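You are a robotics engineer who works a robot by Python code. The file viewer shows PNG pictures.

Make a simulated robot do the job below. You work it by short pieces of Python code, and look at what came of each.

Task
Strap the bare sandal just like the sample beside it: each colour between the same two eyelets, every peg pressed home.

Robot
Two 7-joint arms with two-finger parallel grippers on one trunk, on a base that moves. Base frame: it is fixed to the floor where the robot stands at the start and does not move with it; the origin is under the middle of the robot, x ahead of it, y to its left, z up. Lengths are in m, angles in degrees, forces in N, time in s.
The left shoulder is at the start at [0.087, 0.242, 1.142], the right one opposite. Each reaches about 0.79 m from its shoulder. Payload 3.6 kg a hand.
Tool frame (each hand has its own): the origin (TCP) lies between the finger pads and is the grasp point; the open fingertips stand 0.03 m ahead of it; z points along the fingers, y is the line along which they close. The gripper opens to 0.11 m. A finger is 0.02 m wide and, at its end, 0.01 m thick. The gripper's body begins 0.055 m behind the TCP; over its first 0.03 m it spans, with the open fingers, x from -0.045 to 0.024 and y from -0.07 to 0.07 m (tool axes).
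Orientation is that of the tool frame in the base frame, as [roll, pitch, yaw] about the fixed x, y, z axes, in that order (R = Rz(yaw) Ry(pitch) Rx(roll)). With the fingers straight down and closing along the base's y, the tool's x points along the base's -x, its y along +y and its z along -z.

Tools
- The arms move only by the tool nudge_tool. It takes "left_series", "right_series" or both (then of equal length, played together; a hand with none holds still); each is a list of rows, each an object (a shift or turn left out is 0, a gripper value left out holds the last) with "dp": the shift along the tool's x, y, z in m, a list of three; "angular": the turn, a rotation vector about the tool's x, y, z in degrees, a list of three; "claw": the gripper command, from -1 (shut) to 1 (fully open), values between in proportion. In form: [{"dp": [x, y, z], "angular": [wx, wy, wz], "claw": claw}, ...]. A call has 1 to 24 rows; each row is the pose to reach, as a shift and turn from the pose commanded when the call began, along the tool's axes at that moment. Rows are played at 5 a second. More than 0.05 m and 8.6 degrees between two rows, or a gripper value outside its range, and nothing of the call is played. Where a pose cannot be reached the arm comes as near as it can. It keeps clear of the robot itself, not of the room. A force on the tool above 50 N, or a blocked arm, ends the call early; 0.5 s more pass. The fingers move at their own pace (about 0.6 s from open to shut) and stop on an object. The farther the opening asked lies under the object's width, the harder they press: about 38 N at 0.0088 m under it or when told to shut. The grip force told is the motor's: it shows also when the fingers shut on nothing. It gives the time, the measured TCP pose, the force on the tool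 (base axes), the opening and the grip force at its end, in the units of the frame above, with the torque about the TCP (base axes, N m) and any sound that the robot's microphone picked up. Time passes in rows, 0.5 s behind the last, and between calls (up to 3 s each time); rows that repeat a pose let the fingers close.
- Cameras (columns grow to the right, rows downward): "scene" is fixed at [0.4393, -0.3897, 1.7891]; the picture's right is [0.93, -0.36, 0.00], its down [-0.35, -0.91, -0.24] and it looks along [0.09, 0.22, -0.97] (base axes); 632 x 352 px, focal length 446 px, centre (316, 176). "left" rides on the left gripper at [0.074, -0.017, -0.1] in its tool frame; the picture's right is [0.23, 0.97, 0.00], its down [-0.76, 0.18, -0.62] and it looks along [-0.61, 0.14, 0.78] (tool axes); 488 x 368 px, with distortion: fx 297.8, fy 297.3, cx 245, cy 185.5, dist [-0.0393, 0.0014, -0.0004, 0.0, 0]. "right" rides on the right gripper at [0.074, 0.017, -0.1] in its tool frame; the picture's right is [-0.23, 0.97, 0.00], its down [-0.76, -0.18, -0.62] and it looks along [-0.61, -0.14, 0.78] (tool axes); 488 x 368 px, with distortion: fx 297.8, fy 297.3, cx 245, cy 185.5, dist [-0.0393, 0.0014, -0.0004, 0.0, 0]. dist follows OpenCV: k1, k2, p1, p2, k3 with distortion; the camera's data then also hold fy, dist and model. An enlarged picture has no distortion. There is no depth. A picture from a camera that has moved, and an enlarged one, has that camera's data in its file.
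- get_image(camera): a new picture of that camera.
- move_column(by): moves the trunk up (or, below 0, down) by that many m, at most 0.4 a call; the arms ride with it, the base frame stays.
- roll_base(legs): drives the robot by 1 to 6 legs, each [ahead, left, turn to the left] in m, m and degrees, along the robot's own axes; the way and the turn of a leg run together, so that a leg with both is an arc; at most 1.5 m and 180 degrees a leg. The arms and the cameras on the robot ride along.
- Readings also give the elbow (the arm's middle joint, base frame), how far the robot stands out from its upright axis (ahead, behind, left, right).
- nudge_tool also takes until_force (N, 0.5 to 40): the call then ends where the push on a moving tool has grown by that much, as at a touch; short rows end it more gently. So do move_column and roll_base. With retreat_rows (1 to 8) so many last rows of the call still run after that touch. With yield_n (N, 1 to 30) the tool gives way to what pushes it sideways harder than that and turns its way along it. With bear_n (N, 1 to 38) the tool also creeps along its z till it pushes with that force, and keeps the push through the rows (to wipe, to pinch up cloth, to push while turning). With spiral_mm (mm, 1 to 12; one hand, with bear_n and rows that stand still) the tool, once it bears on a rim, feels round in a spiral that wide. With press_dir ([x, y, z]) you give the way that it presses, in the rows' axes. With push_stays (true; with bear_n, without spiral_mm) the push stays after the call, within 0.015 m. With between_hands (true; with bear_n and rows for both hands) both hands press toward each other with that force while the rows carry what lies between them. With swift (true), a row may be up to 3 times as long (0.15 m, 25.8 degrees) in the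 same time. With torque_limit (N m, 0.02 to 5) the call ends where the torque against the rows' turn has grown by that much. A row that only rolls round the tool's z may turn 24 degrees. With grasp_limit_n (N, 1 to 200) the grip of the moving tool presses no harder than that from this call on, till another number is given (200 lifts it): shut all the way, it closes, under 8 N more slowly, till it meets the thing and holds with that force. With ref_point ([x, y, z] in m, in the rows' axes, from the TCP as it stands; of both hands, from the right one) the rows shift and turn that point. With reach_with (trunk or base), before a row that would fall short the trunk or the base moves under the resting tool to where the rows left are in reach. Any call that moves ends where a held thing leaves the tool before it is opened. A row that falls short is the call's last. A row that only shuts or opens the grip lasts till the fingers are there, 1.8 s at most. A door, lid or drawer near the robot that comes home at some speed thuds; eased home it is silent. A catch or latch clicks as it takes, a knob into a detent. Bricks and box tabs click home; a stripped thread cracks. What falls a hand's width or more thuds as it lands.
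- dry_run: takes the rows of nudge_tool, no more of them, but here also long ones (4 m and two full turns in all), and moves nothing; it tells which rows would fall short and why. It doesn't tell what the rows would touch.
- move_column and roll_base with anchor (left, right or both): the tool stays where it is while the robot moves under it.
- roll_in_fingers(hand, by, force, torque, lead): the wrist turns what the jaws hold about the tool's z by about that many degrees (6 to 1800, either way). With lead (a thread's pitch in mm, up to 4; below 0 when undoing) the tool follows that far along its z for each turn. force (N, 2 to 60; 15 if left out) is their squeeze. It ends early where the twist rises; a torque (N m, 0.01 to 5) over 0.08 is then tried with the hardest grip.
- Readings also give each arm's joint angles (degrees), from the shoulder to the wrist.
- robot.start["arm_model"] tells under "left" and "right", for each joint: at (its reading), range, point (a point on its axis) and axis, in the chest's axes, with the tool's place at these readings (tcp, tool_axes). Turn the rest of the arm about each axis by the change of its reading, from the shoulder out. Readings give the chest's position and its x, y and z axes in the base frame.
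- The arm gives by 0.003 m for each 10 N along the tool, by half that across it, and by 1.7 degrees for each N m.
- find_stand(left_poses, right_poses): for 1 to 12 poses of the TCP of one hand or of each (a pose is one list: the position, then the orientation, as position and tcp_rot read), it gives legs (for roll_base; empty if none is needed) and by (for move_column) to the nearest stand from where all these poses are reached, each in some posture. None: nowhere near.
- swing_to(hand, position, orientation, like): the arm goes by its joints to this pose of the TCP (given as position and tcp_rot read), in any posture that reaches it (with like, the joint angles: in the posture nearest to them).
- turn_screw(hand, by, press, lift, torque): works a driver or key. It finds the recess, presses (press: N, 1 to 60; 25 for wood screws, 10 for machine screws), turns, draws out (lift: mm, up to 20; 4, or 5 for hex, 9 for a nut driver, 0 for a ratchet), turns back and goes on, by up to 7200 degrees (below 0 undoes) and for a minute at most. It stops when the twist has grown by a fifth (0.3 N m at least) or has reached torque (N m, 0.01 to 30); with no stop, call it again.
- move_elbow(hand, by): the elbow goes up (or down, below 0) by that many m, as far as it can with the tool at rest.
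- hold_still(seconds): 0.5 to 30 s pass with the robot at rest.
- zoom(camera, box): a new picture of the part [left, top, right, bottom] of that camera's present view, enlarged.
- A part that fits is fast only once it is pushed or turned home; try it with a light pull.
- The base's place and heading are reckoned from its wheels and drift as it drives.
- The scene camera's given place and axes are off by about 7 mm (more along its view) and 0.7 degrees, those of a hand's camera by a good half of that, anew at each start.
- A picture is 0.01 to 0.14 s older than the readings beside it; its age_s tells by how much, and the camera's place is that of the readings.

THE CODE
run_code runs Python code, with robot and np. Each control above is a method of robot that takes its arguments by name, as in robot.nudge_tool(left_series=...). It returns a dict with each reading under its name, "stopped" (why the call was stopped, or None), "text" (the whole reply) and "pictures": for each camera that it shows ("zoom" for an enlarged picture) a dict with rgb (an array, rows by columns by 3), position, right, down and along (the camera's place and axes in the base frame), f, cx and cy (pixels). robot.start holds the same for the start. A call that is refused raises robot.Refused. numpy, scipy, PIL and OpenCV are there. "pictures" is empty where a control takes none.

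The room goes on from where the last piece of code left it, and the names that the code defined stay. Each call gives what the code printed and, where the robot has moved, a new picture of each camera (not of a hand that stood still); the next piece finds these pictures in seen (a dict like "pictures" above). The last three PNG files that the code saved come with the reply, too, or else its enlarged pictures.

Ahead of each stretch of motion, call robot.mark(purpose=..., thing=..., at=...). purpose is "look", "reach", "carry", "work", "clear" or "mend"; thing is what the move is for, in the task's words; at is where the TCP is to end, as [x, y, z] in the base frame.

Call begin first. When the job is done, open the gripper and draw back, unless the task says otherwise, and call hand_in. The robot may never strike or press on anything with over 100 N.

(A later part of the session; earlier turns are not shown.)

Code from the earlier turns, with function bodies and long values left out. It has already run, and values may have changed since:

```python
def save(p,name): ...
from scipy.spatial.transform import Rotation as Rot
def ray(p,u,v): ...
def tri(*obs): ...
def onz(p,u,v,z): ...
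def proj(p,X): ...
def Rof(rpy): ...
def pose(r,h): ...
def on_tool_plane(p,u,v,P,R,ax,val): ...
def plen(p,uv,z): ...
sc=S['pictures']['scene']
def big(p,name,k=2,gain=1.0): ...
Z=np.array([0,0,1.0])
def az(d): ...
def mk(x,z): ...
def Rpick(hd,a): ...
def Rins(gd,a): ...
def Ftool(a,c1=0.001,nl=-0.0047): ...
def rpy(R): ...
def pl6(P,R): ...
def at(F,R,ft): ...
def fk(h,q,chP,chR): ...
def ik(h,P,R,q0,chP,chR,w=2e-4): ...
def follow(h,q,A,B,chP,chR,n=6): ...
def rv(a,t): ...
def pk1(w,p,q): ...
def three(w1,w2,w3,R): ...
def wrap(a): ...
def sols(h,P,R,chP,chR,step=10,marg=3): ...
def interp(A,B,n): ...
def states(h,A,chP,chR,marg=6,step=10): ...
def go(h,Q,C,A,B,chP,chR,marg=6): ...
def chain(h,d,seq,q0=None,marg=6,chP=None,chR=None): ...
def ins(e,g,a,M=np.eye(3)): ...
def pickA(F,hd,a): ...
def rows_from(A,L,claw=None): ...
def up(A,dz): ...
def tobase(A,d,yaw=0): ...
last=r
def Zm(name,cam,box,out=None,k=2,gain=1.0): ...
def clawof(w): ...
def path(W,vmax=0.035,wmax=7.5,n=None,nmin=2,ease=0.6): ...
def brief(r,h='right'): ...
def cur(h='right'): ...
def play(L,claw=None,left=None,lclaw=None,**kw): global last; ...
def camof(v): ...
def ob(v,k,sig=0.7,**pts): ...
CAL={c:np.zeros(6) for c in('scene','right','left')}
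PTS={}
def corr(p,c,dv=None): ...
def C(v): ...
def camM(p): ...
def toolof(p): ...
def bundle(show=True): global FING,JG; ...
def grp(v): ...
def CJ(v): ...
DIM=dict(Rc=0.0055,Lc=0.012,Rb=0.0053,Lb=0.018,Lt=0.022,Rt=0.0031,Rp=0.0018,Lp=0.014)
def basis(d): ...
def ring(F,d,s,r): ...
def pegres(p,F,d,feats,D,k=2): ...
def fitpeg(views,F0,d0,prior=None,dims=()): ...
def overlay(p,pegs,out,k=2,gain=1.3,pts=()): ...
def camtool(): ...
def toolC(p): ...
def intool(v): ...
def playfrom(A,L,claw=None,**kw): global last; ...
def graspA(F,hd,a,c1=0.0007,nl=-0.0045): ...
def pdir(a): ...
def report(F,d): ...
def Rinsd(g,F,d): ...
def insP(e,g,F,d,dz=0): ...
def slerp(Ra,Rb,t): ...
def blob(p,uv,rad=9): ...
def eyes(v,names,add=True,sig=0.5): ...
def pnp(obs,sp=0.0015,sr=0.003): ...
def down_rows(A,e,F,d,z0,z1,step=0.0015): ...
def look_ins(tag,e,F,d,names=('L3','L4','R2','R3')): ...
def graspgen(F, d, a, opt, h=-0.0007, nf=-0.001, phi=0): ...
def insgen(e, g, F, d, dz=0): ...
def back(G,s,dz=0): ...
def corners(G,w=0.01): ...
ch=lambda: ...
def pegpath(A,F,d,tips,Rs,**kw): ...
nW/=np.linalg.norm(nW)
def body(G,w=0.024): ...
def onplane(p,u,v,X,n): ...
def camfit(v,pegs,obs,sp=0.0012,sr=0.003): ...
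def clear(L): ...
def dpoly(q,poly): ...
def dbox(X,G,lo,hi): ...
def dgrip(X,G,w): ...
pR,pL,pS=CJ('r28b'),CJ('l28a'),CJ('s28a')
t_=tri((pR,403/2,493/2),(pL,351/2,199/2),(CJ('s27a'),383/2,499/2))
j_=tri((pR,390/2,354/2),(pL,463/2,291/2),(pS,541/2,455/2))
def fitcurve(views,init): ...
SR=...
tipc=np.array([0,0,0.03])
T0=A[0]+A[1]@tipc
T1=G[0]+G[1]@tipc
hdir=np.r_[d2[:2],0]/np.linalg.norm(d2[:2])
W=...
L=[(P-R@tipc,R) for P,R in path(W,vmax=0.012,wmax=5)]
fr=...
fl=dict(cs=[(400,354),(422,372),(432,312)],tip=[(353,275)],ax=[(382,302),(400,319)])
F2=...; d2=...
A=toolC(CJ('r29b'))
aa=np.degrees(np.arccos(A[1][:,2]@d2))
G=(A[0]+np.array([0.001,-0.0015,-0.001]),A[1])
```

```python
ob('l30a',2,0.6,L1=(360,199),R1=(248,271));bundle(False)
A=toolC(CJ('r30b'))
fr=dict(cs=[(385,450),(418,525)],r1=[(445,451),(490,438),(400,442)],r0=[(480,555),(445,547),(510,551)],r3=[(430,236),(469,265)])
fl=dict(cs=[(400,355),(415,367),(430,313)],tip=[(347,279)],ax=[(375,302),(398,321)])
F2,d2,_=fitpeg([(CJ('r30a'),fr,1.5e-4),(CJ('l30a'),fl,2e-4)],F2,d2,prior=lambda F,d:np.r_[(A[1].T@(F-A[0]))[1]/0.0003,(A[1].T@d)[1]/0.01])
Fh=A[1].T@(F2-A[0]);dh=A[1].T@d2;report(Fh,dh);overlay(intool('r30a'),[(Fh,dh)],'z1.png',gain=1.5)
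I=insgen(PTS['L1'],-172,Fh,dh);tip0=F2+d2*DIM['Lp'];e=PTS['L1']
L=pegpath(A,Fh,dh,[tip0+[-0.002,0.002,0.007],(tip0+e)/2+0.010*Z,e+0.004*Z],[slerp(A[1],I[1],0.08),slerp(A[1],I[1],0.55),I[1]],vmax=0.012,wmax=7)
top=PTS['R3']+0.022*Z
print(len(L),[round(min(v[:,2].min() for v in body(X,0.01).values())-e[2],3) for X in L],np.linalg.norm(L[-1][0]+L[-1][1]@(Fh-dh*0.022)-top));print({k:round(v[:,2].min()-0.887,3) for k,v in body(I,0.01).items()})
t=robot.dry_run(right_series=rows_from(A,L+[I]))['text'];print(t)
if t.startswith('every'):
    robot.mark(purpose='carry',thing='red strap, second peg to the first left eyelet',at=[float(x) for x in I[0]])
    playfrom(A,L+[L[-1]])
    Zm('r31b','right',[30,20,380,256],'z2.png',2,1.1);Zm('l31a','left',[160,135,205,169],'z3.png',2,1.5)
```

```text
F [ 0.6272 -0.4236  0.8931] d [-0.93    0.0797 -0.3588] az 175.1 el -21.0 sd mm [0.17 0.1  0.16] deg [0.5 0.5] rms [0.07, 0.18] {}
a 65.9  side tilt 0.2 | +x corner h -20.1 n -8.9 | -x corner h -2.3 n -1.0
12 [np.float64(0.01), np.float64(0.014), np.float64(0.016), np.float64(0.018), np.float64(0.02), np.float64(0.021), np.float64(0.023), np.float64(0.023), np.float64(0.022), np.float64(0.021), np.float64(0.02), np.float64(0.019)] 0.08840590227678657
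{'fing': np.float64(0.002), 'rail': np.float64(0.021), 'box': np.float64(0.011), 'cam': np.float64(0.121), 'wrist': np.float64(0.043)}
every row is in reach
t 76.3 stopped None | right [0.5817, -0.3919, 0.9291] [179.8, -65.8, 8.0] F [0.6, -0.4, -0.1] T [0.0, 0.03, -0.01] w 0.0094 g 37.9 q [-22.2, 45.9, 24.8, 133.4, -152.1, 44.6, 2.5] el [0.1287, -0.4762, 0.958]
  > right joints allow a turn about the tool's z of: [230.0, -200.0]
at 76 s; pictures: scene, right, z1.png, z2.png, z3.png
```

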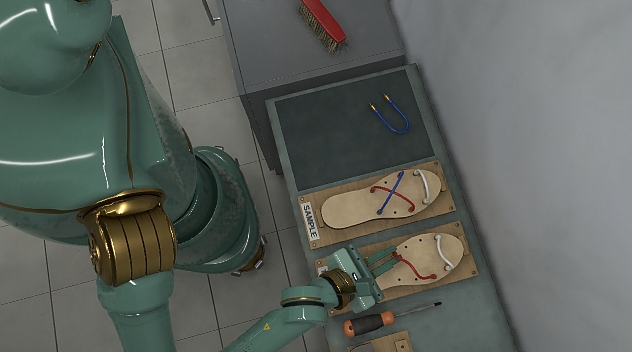

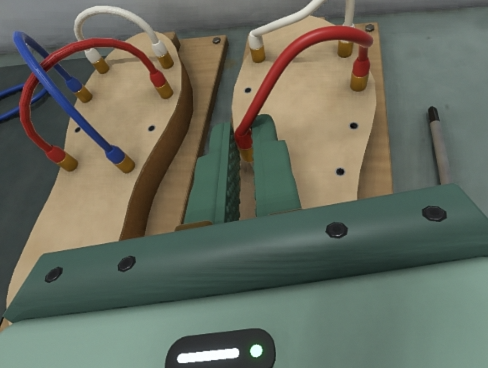

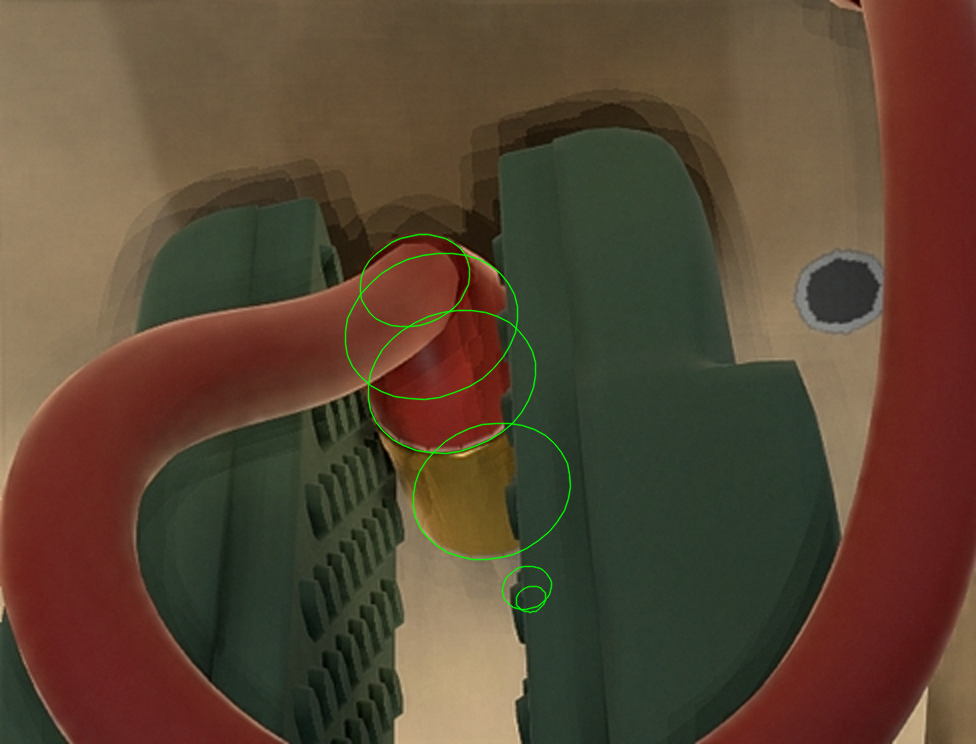

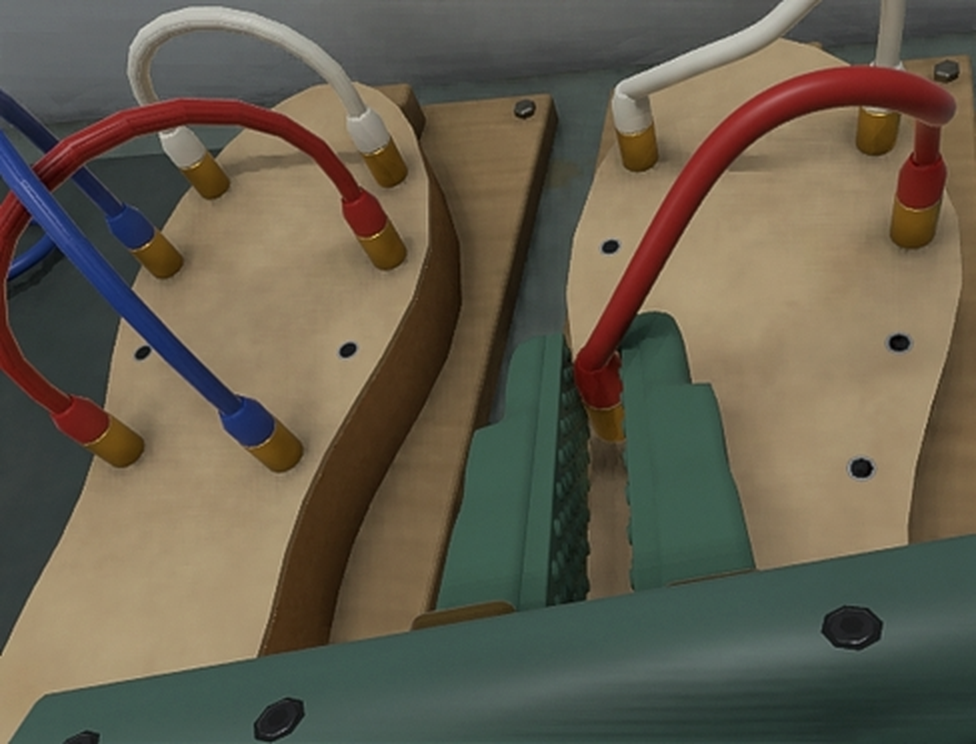

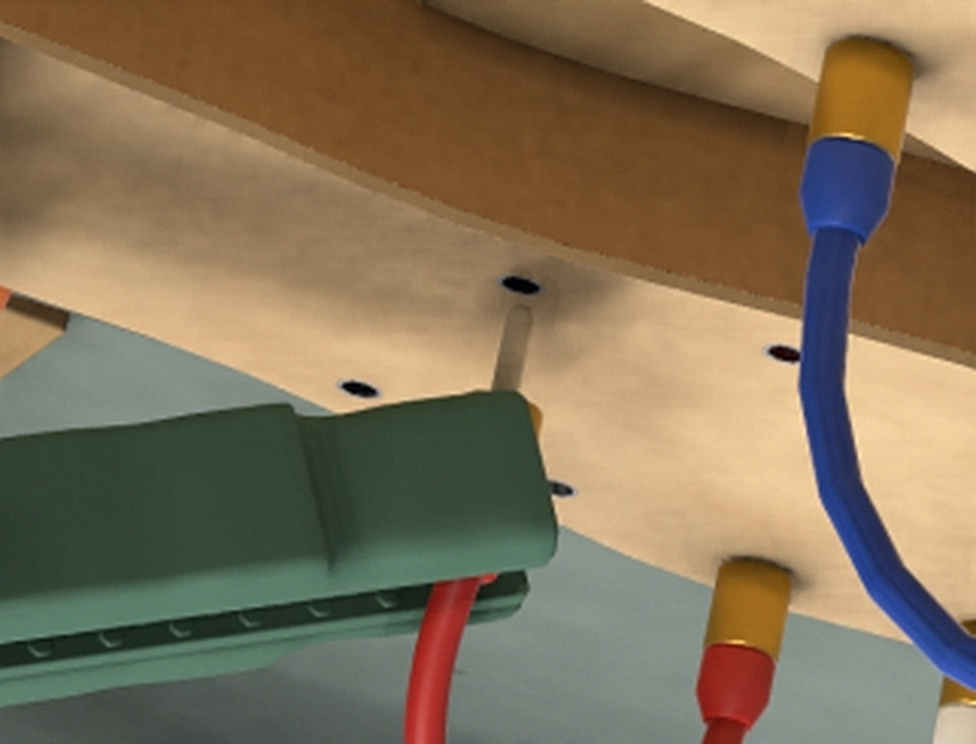

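```python
ob('r31b',2,0.5,L3=(610,246),R2=(899,342),R1=(861,468),sR2=(348,350));ob('l31a',2,0.8,L1=(521,285),R1=(359,389))
bundle(False)
Zm('r31a','right',[215,110,297,172])
A=toolC(CJ('r31b'));Fw=A[0]+A[1]@Fh;dw=A[1]@dh;print('tip',Fw+dw*DIM['Lp']-PTS['L1'],dw)
overlay(CJ('l31a'),[(Fw,dw)],'z1.png',gain=1.5,pts=[PTS['L1']]);overlay(CJ('r31a'),[(Fw,dw)],'z2.png',gain=1.4,pts=[PTS['L1']]+list(ring(PTS['L1'],Z,0,0.0023)[::45]))
```

```text
tip [-0.0001  0.0011  0.0033] [-0.0009 -0.0043 -1.    ]
at 76 s; pictures: z1.png, z2.png
```

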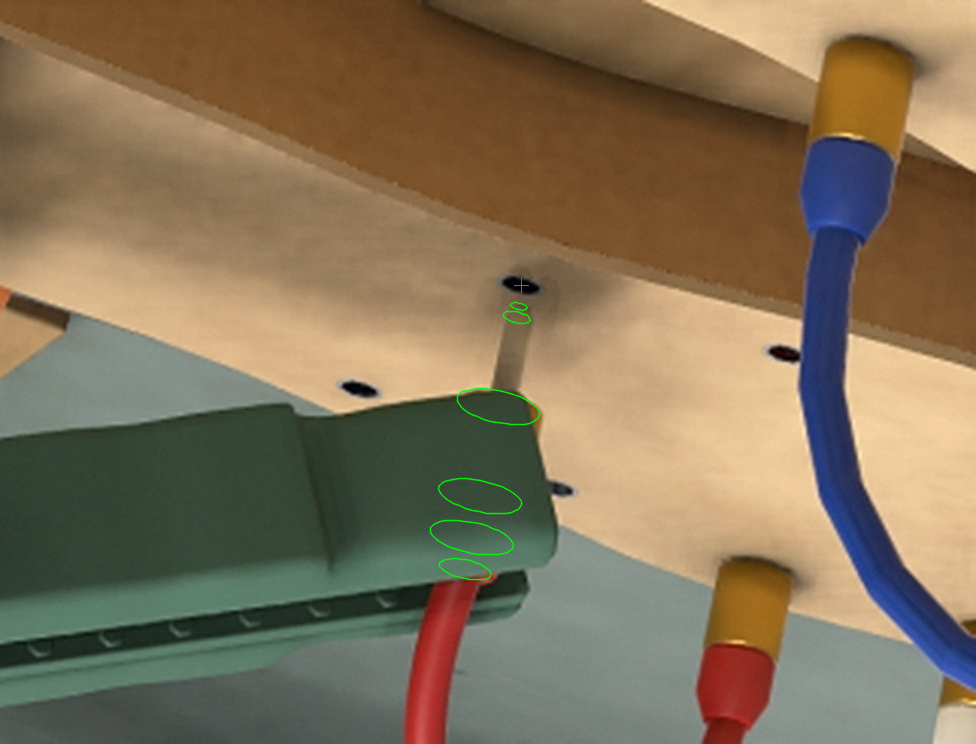

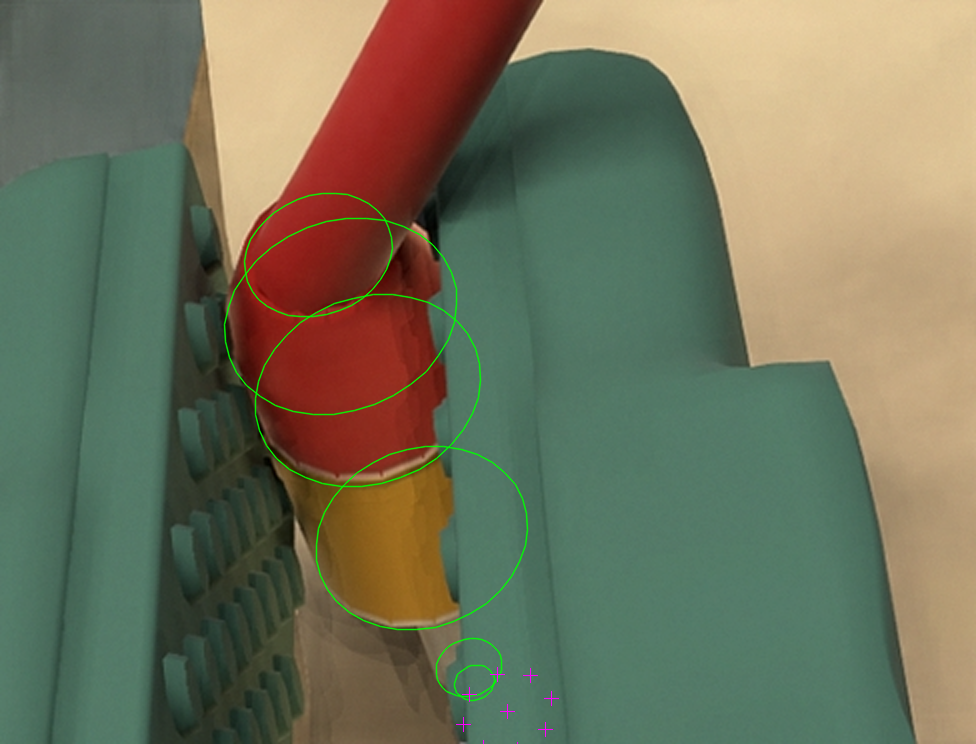

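```python
def insert(A,off,h,what,atp):
    robot.mark(purpose='work',thing=what,at=[float(x) for x in atp])
    zs=[0.0008,0.002]+list(np.arange(0.0033,h+0.0098,0.0013));L=[(A[0]+np.array(off)-z*Z,A[1]) for z in zs]
    z0=last['right_position'][2];playfrom(A,L,until_force=6);s=z0-last['right_position'][2];print('sank',s)
    if s<h+0.0045: print('not in');return False
    B=cur();F=np.array(last['right_ft_force']);o=np.r_[np.clip(F[:2],-2.5,2.5)*0.0002,0];rest=h+0.0136-s
    L=[(B[0]+o-z*Z,B[1]) for z in np.linspace(0.0013,rest+0.0045,8)]
    playfrom(B,L,until_force=18);print('sank',z0-last['right_position'][2]);return True
insert(A,[-0.0002,-0.0009,0],0.0033,'red strap, press second peg into the first left eyelet',I[0])
Zm('r32a','right',[215,110,297,172]);overlay(intool('r32a'),[(Fh,dh)],'z1.png',gain=1.4)
Zm('l32a','left',[160,135,205,169],'z2.png',2,1.5)
```

```text
t 79.1 stopped stopped in row 10 (right hand): the force on the tool changed by as much as was asked; the commanded pose now lies on the row's line, as far along as the tool got | right [0.5808, -0.3926, 0.9178] [179.5, -66.5, 8.5] F [2.6, 2.0, 2.2] T [0.06, -0.15, 0.0] w 0.0094 g 37.7 q [-22.7, 44.7, 23.8, 131.9, -151.1, 41.5, 1.1] el [0.1238, -0.4711, 0.9534]
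  > right joints allow a turn about the tool's z of: [240.0, -200.0]
  > stopped in row 10 (right hand): the force on the tool changed by as much as was asked; the commanded pose now lies on the row's line, as far along as the tool got
sank 0.011300000000000088
t 81.1 stopped None | right [0.581, -0.3932, 0.9126] [179.9, -67.0, 8.2] F [3.9, -0.8, 10.3] T [0.08, -0.29, -0.01] w 0.0094 g 38.5 q [-22.8, 43.9, 23.2, 131.1, -150.8, 40.0, 0.6] el [0.1246, -0.4682, 0.9537]
  > right joints allow a turn about the tool's z of: [240.0, -200.0]
  > heard: snap
sank 0.01650000000000007
at 81 s; pictures: scene, right, z1.png, z2.png
```

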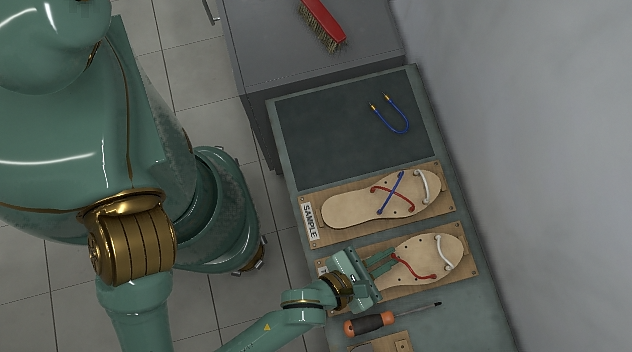

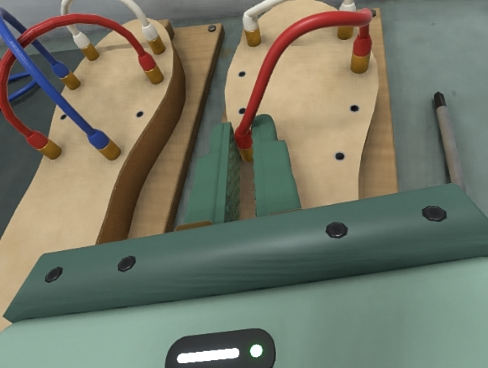

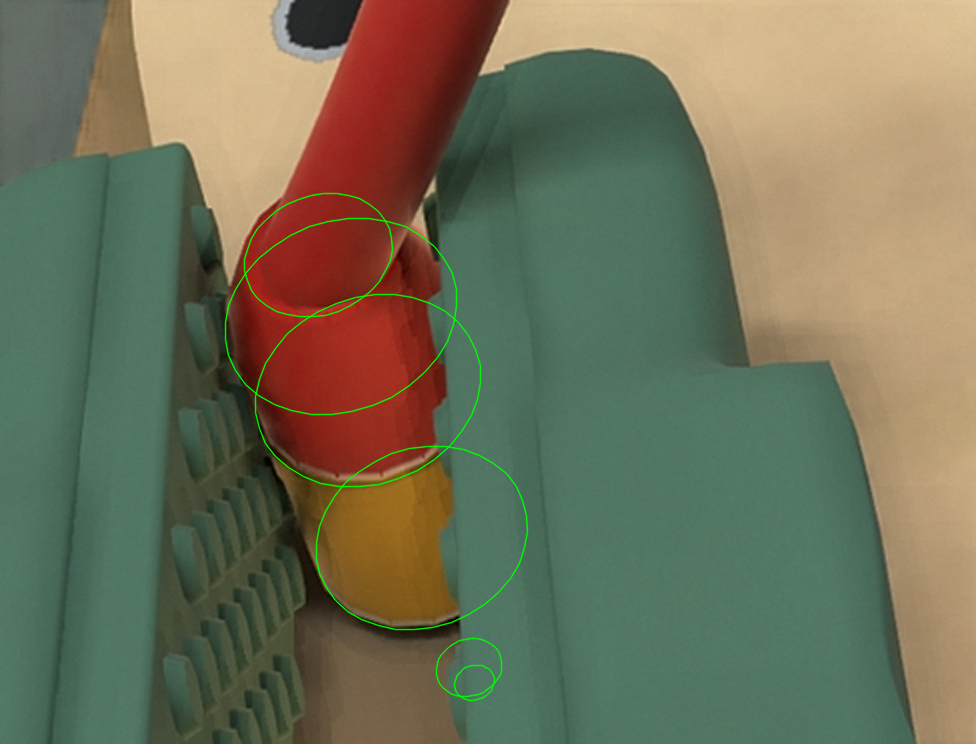

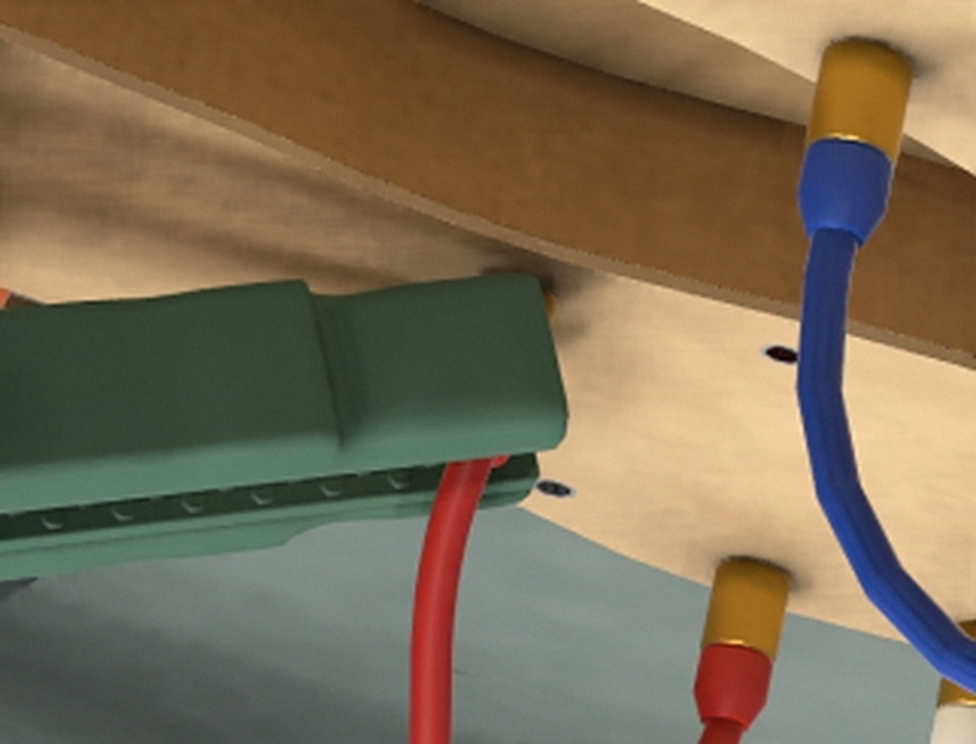

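```python
Zm('r32b','right',[30,20,380,256],'z2.png',2,1.1);e1=eyes('r32b',['L3','R2','R1','sR2','sL2'],add=False)
A=pnp([('r32b',n,uv,.5) for n,uv in e1.items()]);print('F-L1',A[0]+A[1]@Fh-PTS['L1'],A[1]@dh)
Zm('r27c','right',[215,110,297,172]);Zm('r32c','right',[232,140,272,172],'z1.png',2,2.0)
```

```text
L3 [297.2 101.1] off mm [-0.1  0.7] size mm [4.7 3.1]
R2 [450.7 147.6] off mm [-0.2  0.7] size mm [5.4 4. ]
R1 [430.3 213.2] off mm [-0.1  0.5] size mm [5.2 4. ]
sR2 [157.6 155.7] off mm [-0.1  0.6] size mm [4.8 4.3]
jit [-0.  -0.4 -0.2] [0.03 0.03 0.01] res [-0.1 -0.   0.3 -0.2 -0.3  0.2  0.1  0. ]
F-L1 [-0.0005 -0.0001  0.0011] [ 0.0176 -0.0023 -0.9998]
at 81 s; pictures: z2.png, z1.png
```

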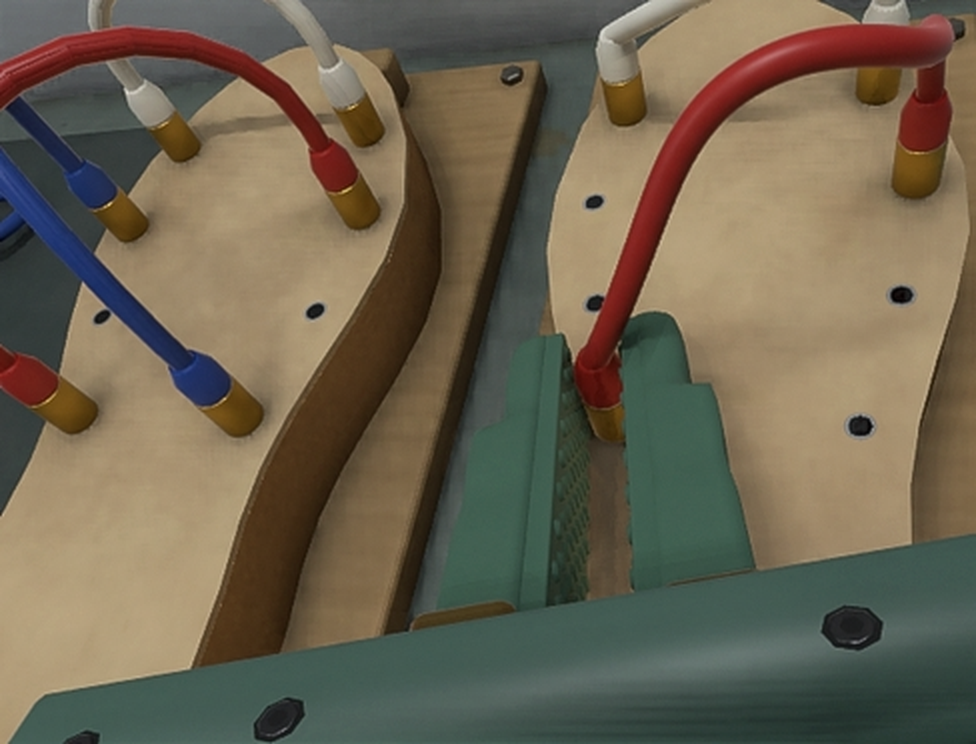

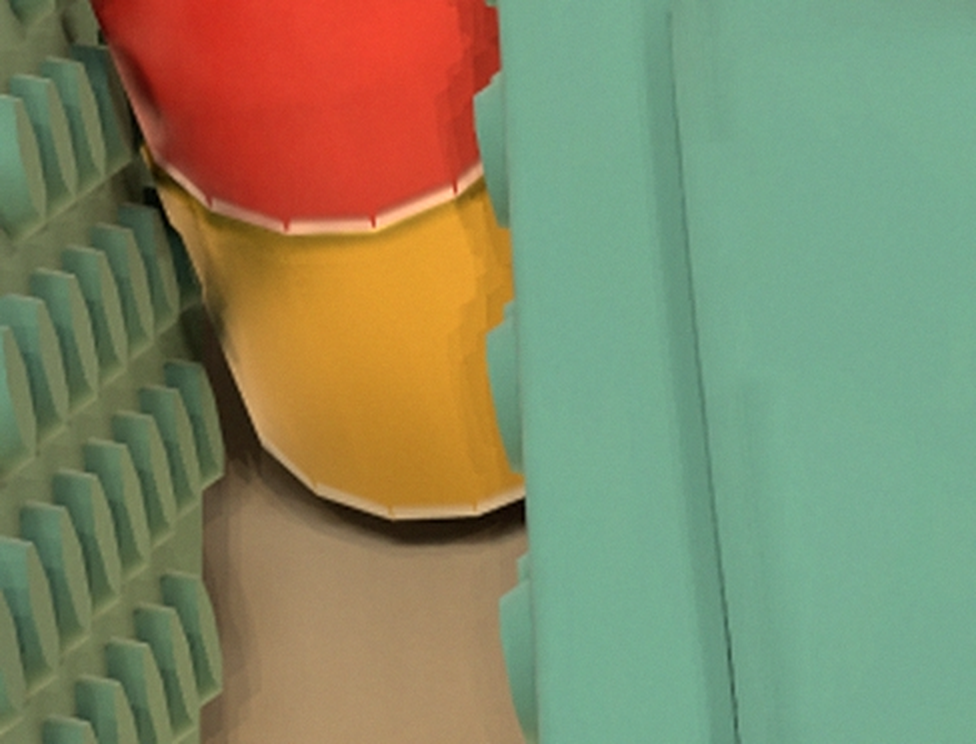

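```python
L=[(A[0]+np.array([0.0005,0,-z]),A[1]) for z in(0.001,0.002,0.003,0.004)]
z0=last['right_position'][2];playfrom(A,L,until_force=14);print('sank',z0-last['right_position'][2])
Zm('r33b','right',[30,20,380,256]);e1=eyes('r33b',['L3','R2','R1','sR2'],add=False)
A=pnp([('r33b',n,uv,.5) for n,uv in e1.items()]);print('F-L1',A[0]+A[1]@Fh-PTS['L1'],A[1]@dh)
Zm('r33c','right',[232,140,272,172],'z1.png',2,2.0)
Zm('r33d','right',[325,35,407,97]);overlay(CJ('r33d'),[(PTS['R3'],-Z),(PTS['R4'],-Z)],'z2.png')
Zm('r33e','right',[215,10,297,72]);overlay(CJ('r33e'),[(PTS['L4'],-Z)],'z3.png')
```

```text
t 82.2 stopped None | right [0.5815, -0.3925, 0.9103] [179.3, -67.2, 8.6] F [-0.2, -2.0, 16.4] T [0.03, -0.26, -0.02] w 0.0094 g 37.7 q [-22.5, 43.7, 22.7, 130.8, -151.2, 39.8, 0.5] el [0.1236, -0.4692, 0.9476]
  > right joints allow a turn about the tool's z of: [240.0, -200.0]
sank 0.0022999999999999687
L3 [296.4  99. ] off mm [0.1 1. ] size mm [4.7 3.6]
R2 [451.3 145.6] off mm [0.1 1. ] size mm [5.4 4. ]
R1 [430.7 211.2] off mm [0.2 0.9] size mm [4.8 4. ]
sR2 [156.  153.5] off mm [0.3 0.9] size mm [5.4 3.7]
jit [-0.2 -0.7 -0.1] [ 0.03  0.02 -0.02] res [ 0.3 -0.  -0.  -0.3 -0.2  0.2 -0.1  0.1]
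F-L1 [-0.0005  0.     -0.0003] [ 0.02   -0.0066 -0.9998]
at 82 s; pictures: scene, z1.png, z2.png, z3.png
```

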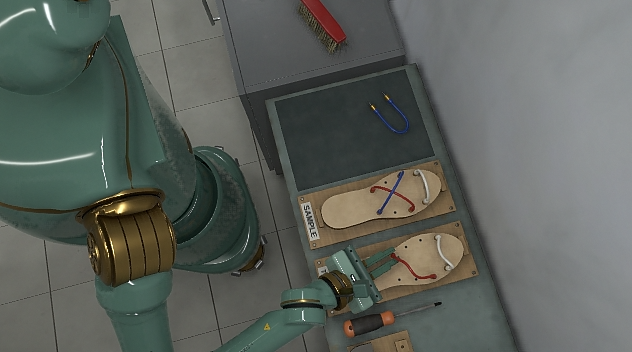

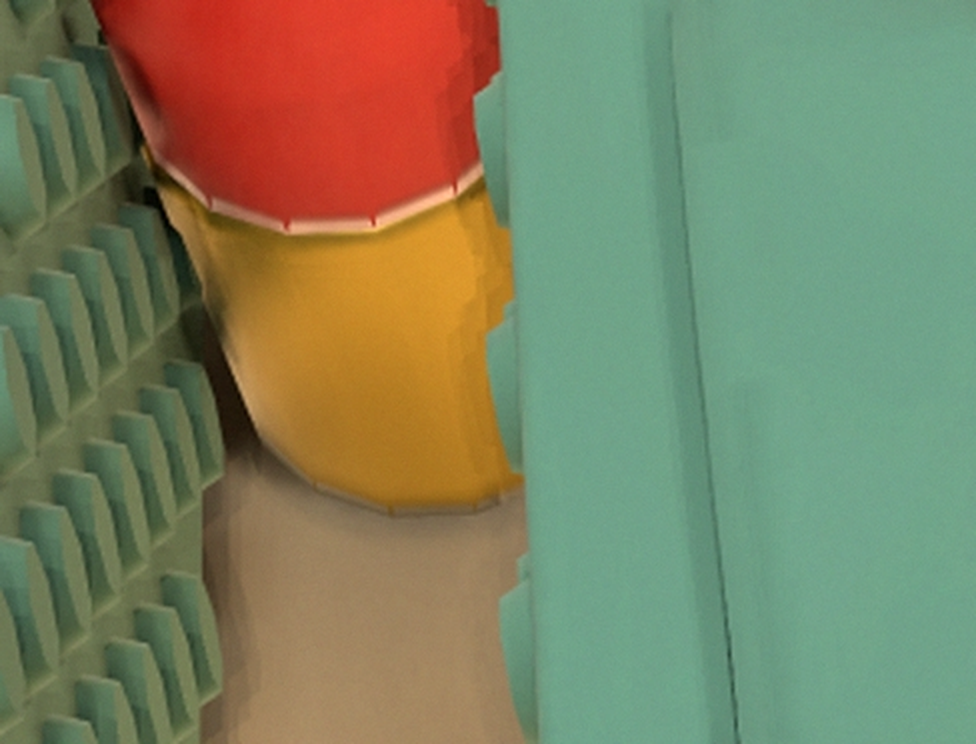

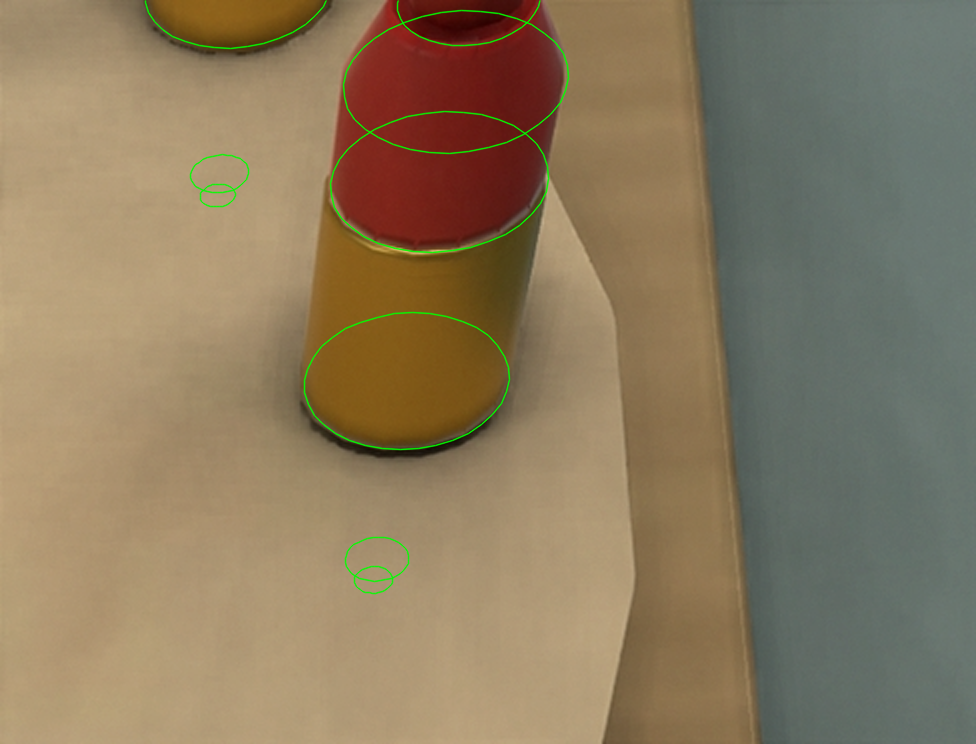

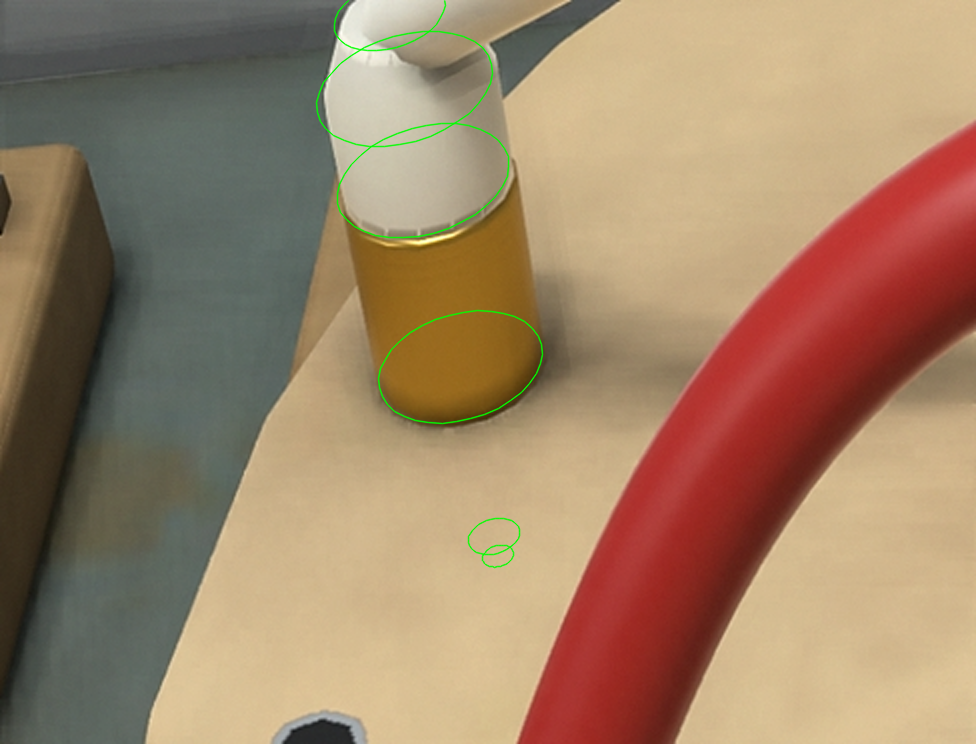

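```python
scC=corr(sc,CAL['scene']);Rw=Rof([179.9,24.0,-12.4]);wc=np.array([0.6739,-0.1845,0.8913])-0.19*Rw[:,2]
for uv in((471,108),(467,122),(462,98),(445,89)):
    o,dd=ray(scC,*uv);X=o+dd*((wc-o)@dd);print(uv,(X-wc).round(3),round(np.linalg.norm(X-wc),3),round((X-wc)@nW,3))
dbB=az(105.5);FbB=PTS['bB']-0.0133*dbB;print(FbB)
for a in(58,62,66):
    G=graspA(FbB,105.5,a);I=insgen(PTS['R1'],-170,G[1].T@(FbB-G[0]),G[1].T@dbB)
    print(a,{k:round((v@nW).max(),3) for k,v in body(G).items()},{k:round(v[:,2].min()-0.887,3) for k,v in body(I).items()},round(body(I)['wrist'][:,1].min(),3))
Gb=graspA(FbB,105.5,64);Fb=Gb[1].T@(FbB-Gb[0]);db=Gb[1].T@dbB;Ib=insgen(PTS['R1'],-170,Fb,db)
A=toolC(CJ('r33b'));pre=(Gb[0]+[-0.012,-0.005,0.065],Gb[1])
U=(np.array([0.555,-0.39,0.985]),slerp(A[1],Gb[1],0.15));Mid=(np.array([0.63,-0.24,1.05]),slerp(A[1],Gb[1],0.62))
L=path([U,Mid,pre],wmax=8.3);print(len(L),[round(max((v@nW).max() for v in body(X).values()),3) for X in L[-5:]],[round(min(v[:,2].min() for v in body(X).values()),3) for X in L])
print(robot.dry_run(right_series=rows_from(A,[back(A,0.02,0.005),U]+L[1::2]+[pre,Gb]+interp(up(Gb,0.15),up(Ib,0.15),8)+[Ib]))['text'])
```

```text
(471, 108) [ 0.042 -0.012  0.018] 0.047 0.043
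(467, 122) [ 0.03  -0.03   0.007] 0.043 0.033
(462, 98) [0.035 0.009 0.02 ] 0.041 0.033
(445, 89) [0.016 0.035 0.018] 0.042 0.011
[ 0.739  -0.0592  0.8561]
58 {'fing': np.float64(0.769), 'rail': np.float64(0.82), 'box': np.float64(0.784), 'cam': np.float64(0.803), 'wrist': np.float64(0.847)} {'fing': np.float64(0.0), 'rail': np.float64(0.031), 'box': np.float64(0.024), 'cam': np.float64(0.133), 'wrist': np.float64(0.068)} -0.526
62 {'fing': np.float64(0.769), 'rail': np.float64(0.818), 'box': np.float64(0.78), 'cam': np.float64(0.801), 'wrist': np.float64(0.842)} {'fing': np.float64(0.0), 'rail': np.float64(0.025), 'box': np.float64(0.017), 'cam': np.float64(0.127), 'wrist': np.float64(0.055)} -0.528
66 {'fing': np.float64(0.769), 'rail': np.float64(0.815), 'box': np.float64(0.775), 'cam': np.float64(0.798), 'wrist': np.float64(0.837)} {'fing': np.float64(0.0), 'rail': np.float64(0.02), 'box': np.float64(0.009), 'cam': np.float64(0.12), 'wrist': np.float64(0.042)} -0.529
16 [np.float64(0.758), np.float64(0.782), np.float64(0.801), np.float64(0.817), np.float64(0.828)] [np.float64(0.964), np.float64(0.973), np.float64(0.983), np.float64(0.993), np.float64(1.0), np.float64(1.006), np.float64(1.01), np.float64(1.012), np.float64(1.012), np.float64(1.004), np.float64(0.991), np.float64(0.975), np.float64(0.958), np.float64(0.941), np.float64(0.927), np.float64(0.916)]
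every row is in reach
at 82 s; pictures: scene
```

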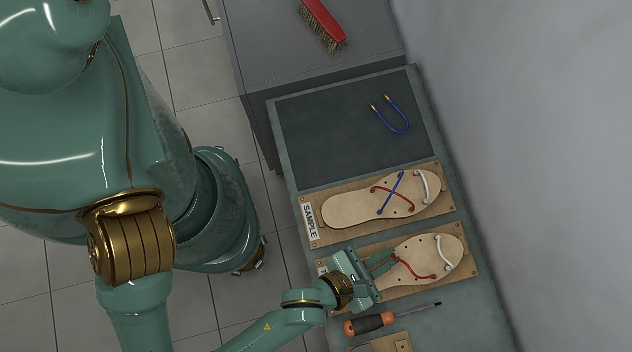

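```python
Gb=graspA(FbB,105.5,63);pre=(Gb[0]+[-0.012,-0.005,0.065],Gb[1])
robot.mark(purpose='clear',thing='red strap',at=[float(x) for x in U[0]])
L=[up(A,0.005),up(A,0.007)]+path([up(A,0.007),back(A,0.028,0.01),U],vmax=0.022,ease=0.3)
playfrom(A,L,[clawof(0.018),clawof(0.022)]+[clawof(0.028)]*(len(L)-2))
Zm('r34b','right',[150,0,420,200],'z1.png',2,1.2);Zm('l34a','left',[160,135,235,192],'z2.png',2,1.5);Zm('s34a','scene',[380,225,470,285],'z3.png',2,1.1)
robot.mark(purpose='reach',thing='blue strap, first peg',at=[float(x) for x in Gb[0]])
A=toolC(C('r34b'));LL=path([A,Mid,pre],wmax=8.3);k=len(LL)//2+1;playfrom(A,LL[:k])
```

```text
t 84.0 stopped None | right [0.5552, -0.3919, 0.9805] [-165.5, -53.0, -14.2] F [0.2, -0.4, 1.1] T [0.0, 0.04, 0.0] w 0.0276 g 0.0 q [-22.9, 54.3, 36.4, 143.0, -153.0, 72.5, 16.5] el [0.1487, -0.5047, 0.9972]
  > right joints allow a turn about the tool's z of: [180.0, -220.0]
t 86.2 stopped None | right [0.6442, -0.2247, 1.0483] [-164.1, -3.1, -50.2] F [0.6, 1.0, 0.0] T [-0.03, 0.02, -0.04] w 0.0276 g 0.0 q [-33.0, 135.1, 45.8, 112.0, -88.5, 67.8, 84.4] el [0.3999, -0.4503, 1.3039]
  > right joints allow a turn about the tool's z of: [90.0, -250.0]
at 86 s; pictures: scene, right, z1.png, z2.png, z3.png
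```

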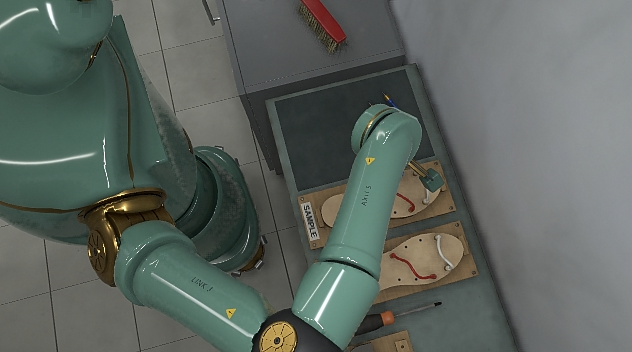

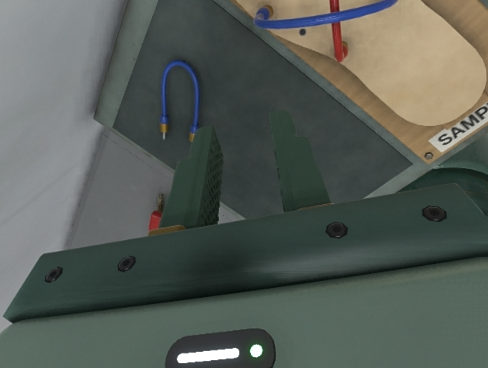

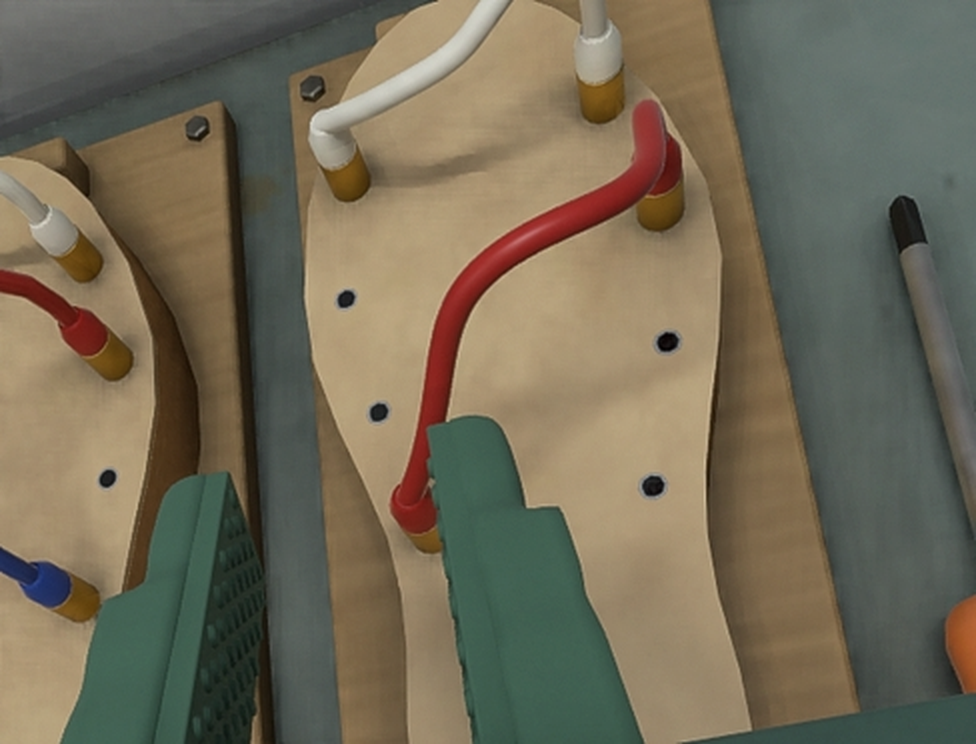

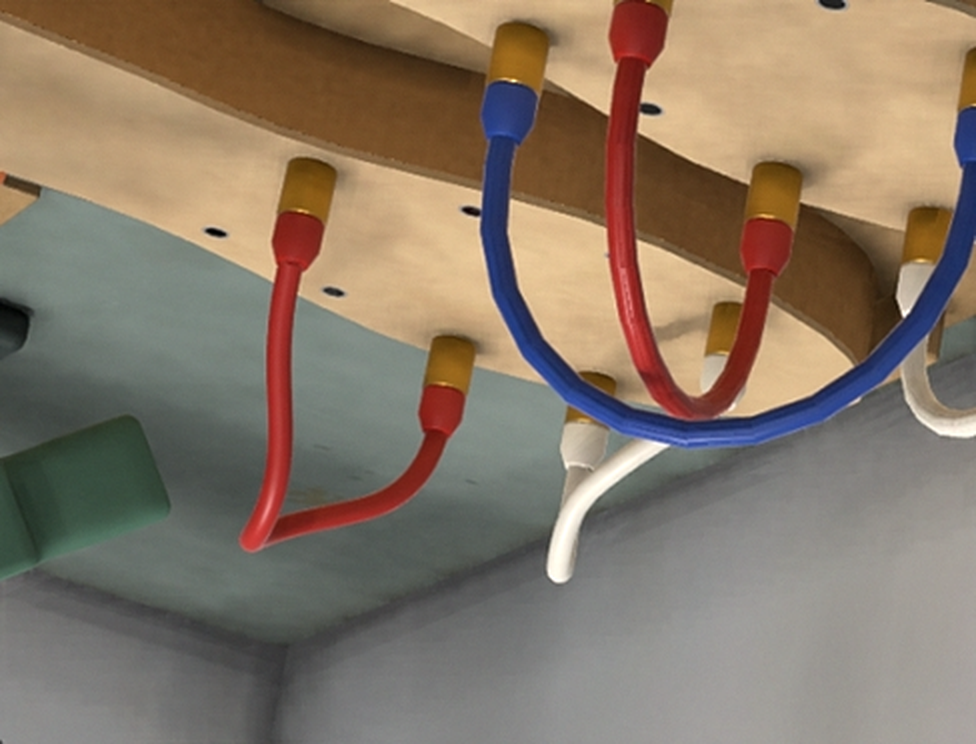

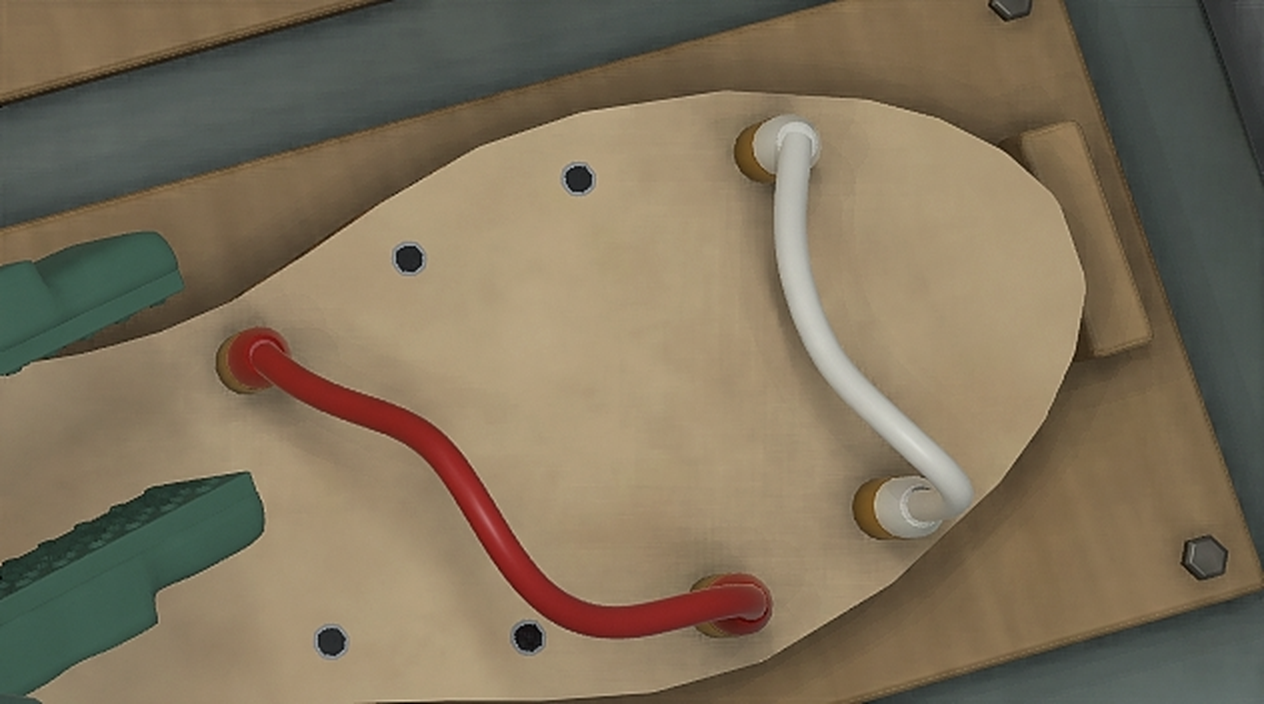

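```python
Zm('r35a','right',[135,50,235,150],'z1.png',2,1.3)
A=toolC(C('r35a'));L=path([A,pre],wmax=8,vmax=0.03,ease=0.5)
t=robot.dry_run(right_series=rows_from(A,L+[Gb]+interp(up(Gb,0.15),up(Ib,0.15),8)+[Ib]))['text'];print(len(L),t)
if t.startswith('every'):
    playfrom(A,L+[L[-1]]);Zm('r36a','right',[180,0,330,113],'z2.png',2,1.3)
```

```text
8 right hand would fall short: row 6, 7, 8, 9, 10 (row 6: joint 1, 2 at its end (1 is at the shoulder); short by 0.025 m and 5.0 degrees; another posture of the arm reaches the last pose; with reach_with the robot looks for a place from which the rows are in reach)
at 86 s; pictures: scene, z1.png
```

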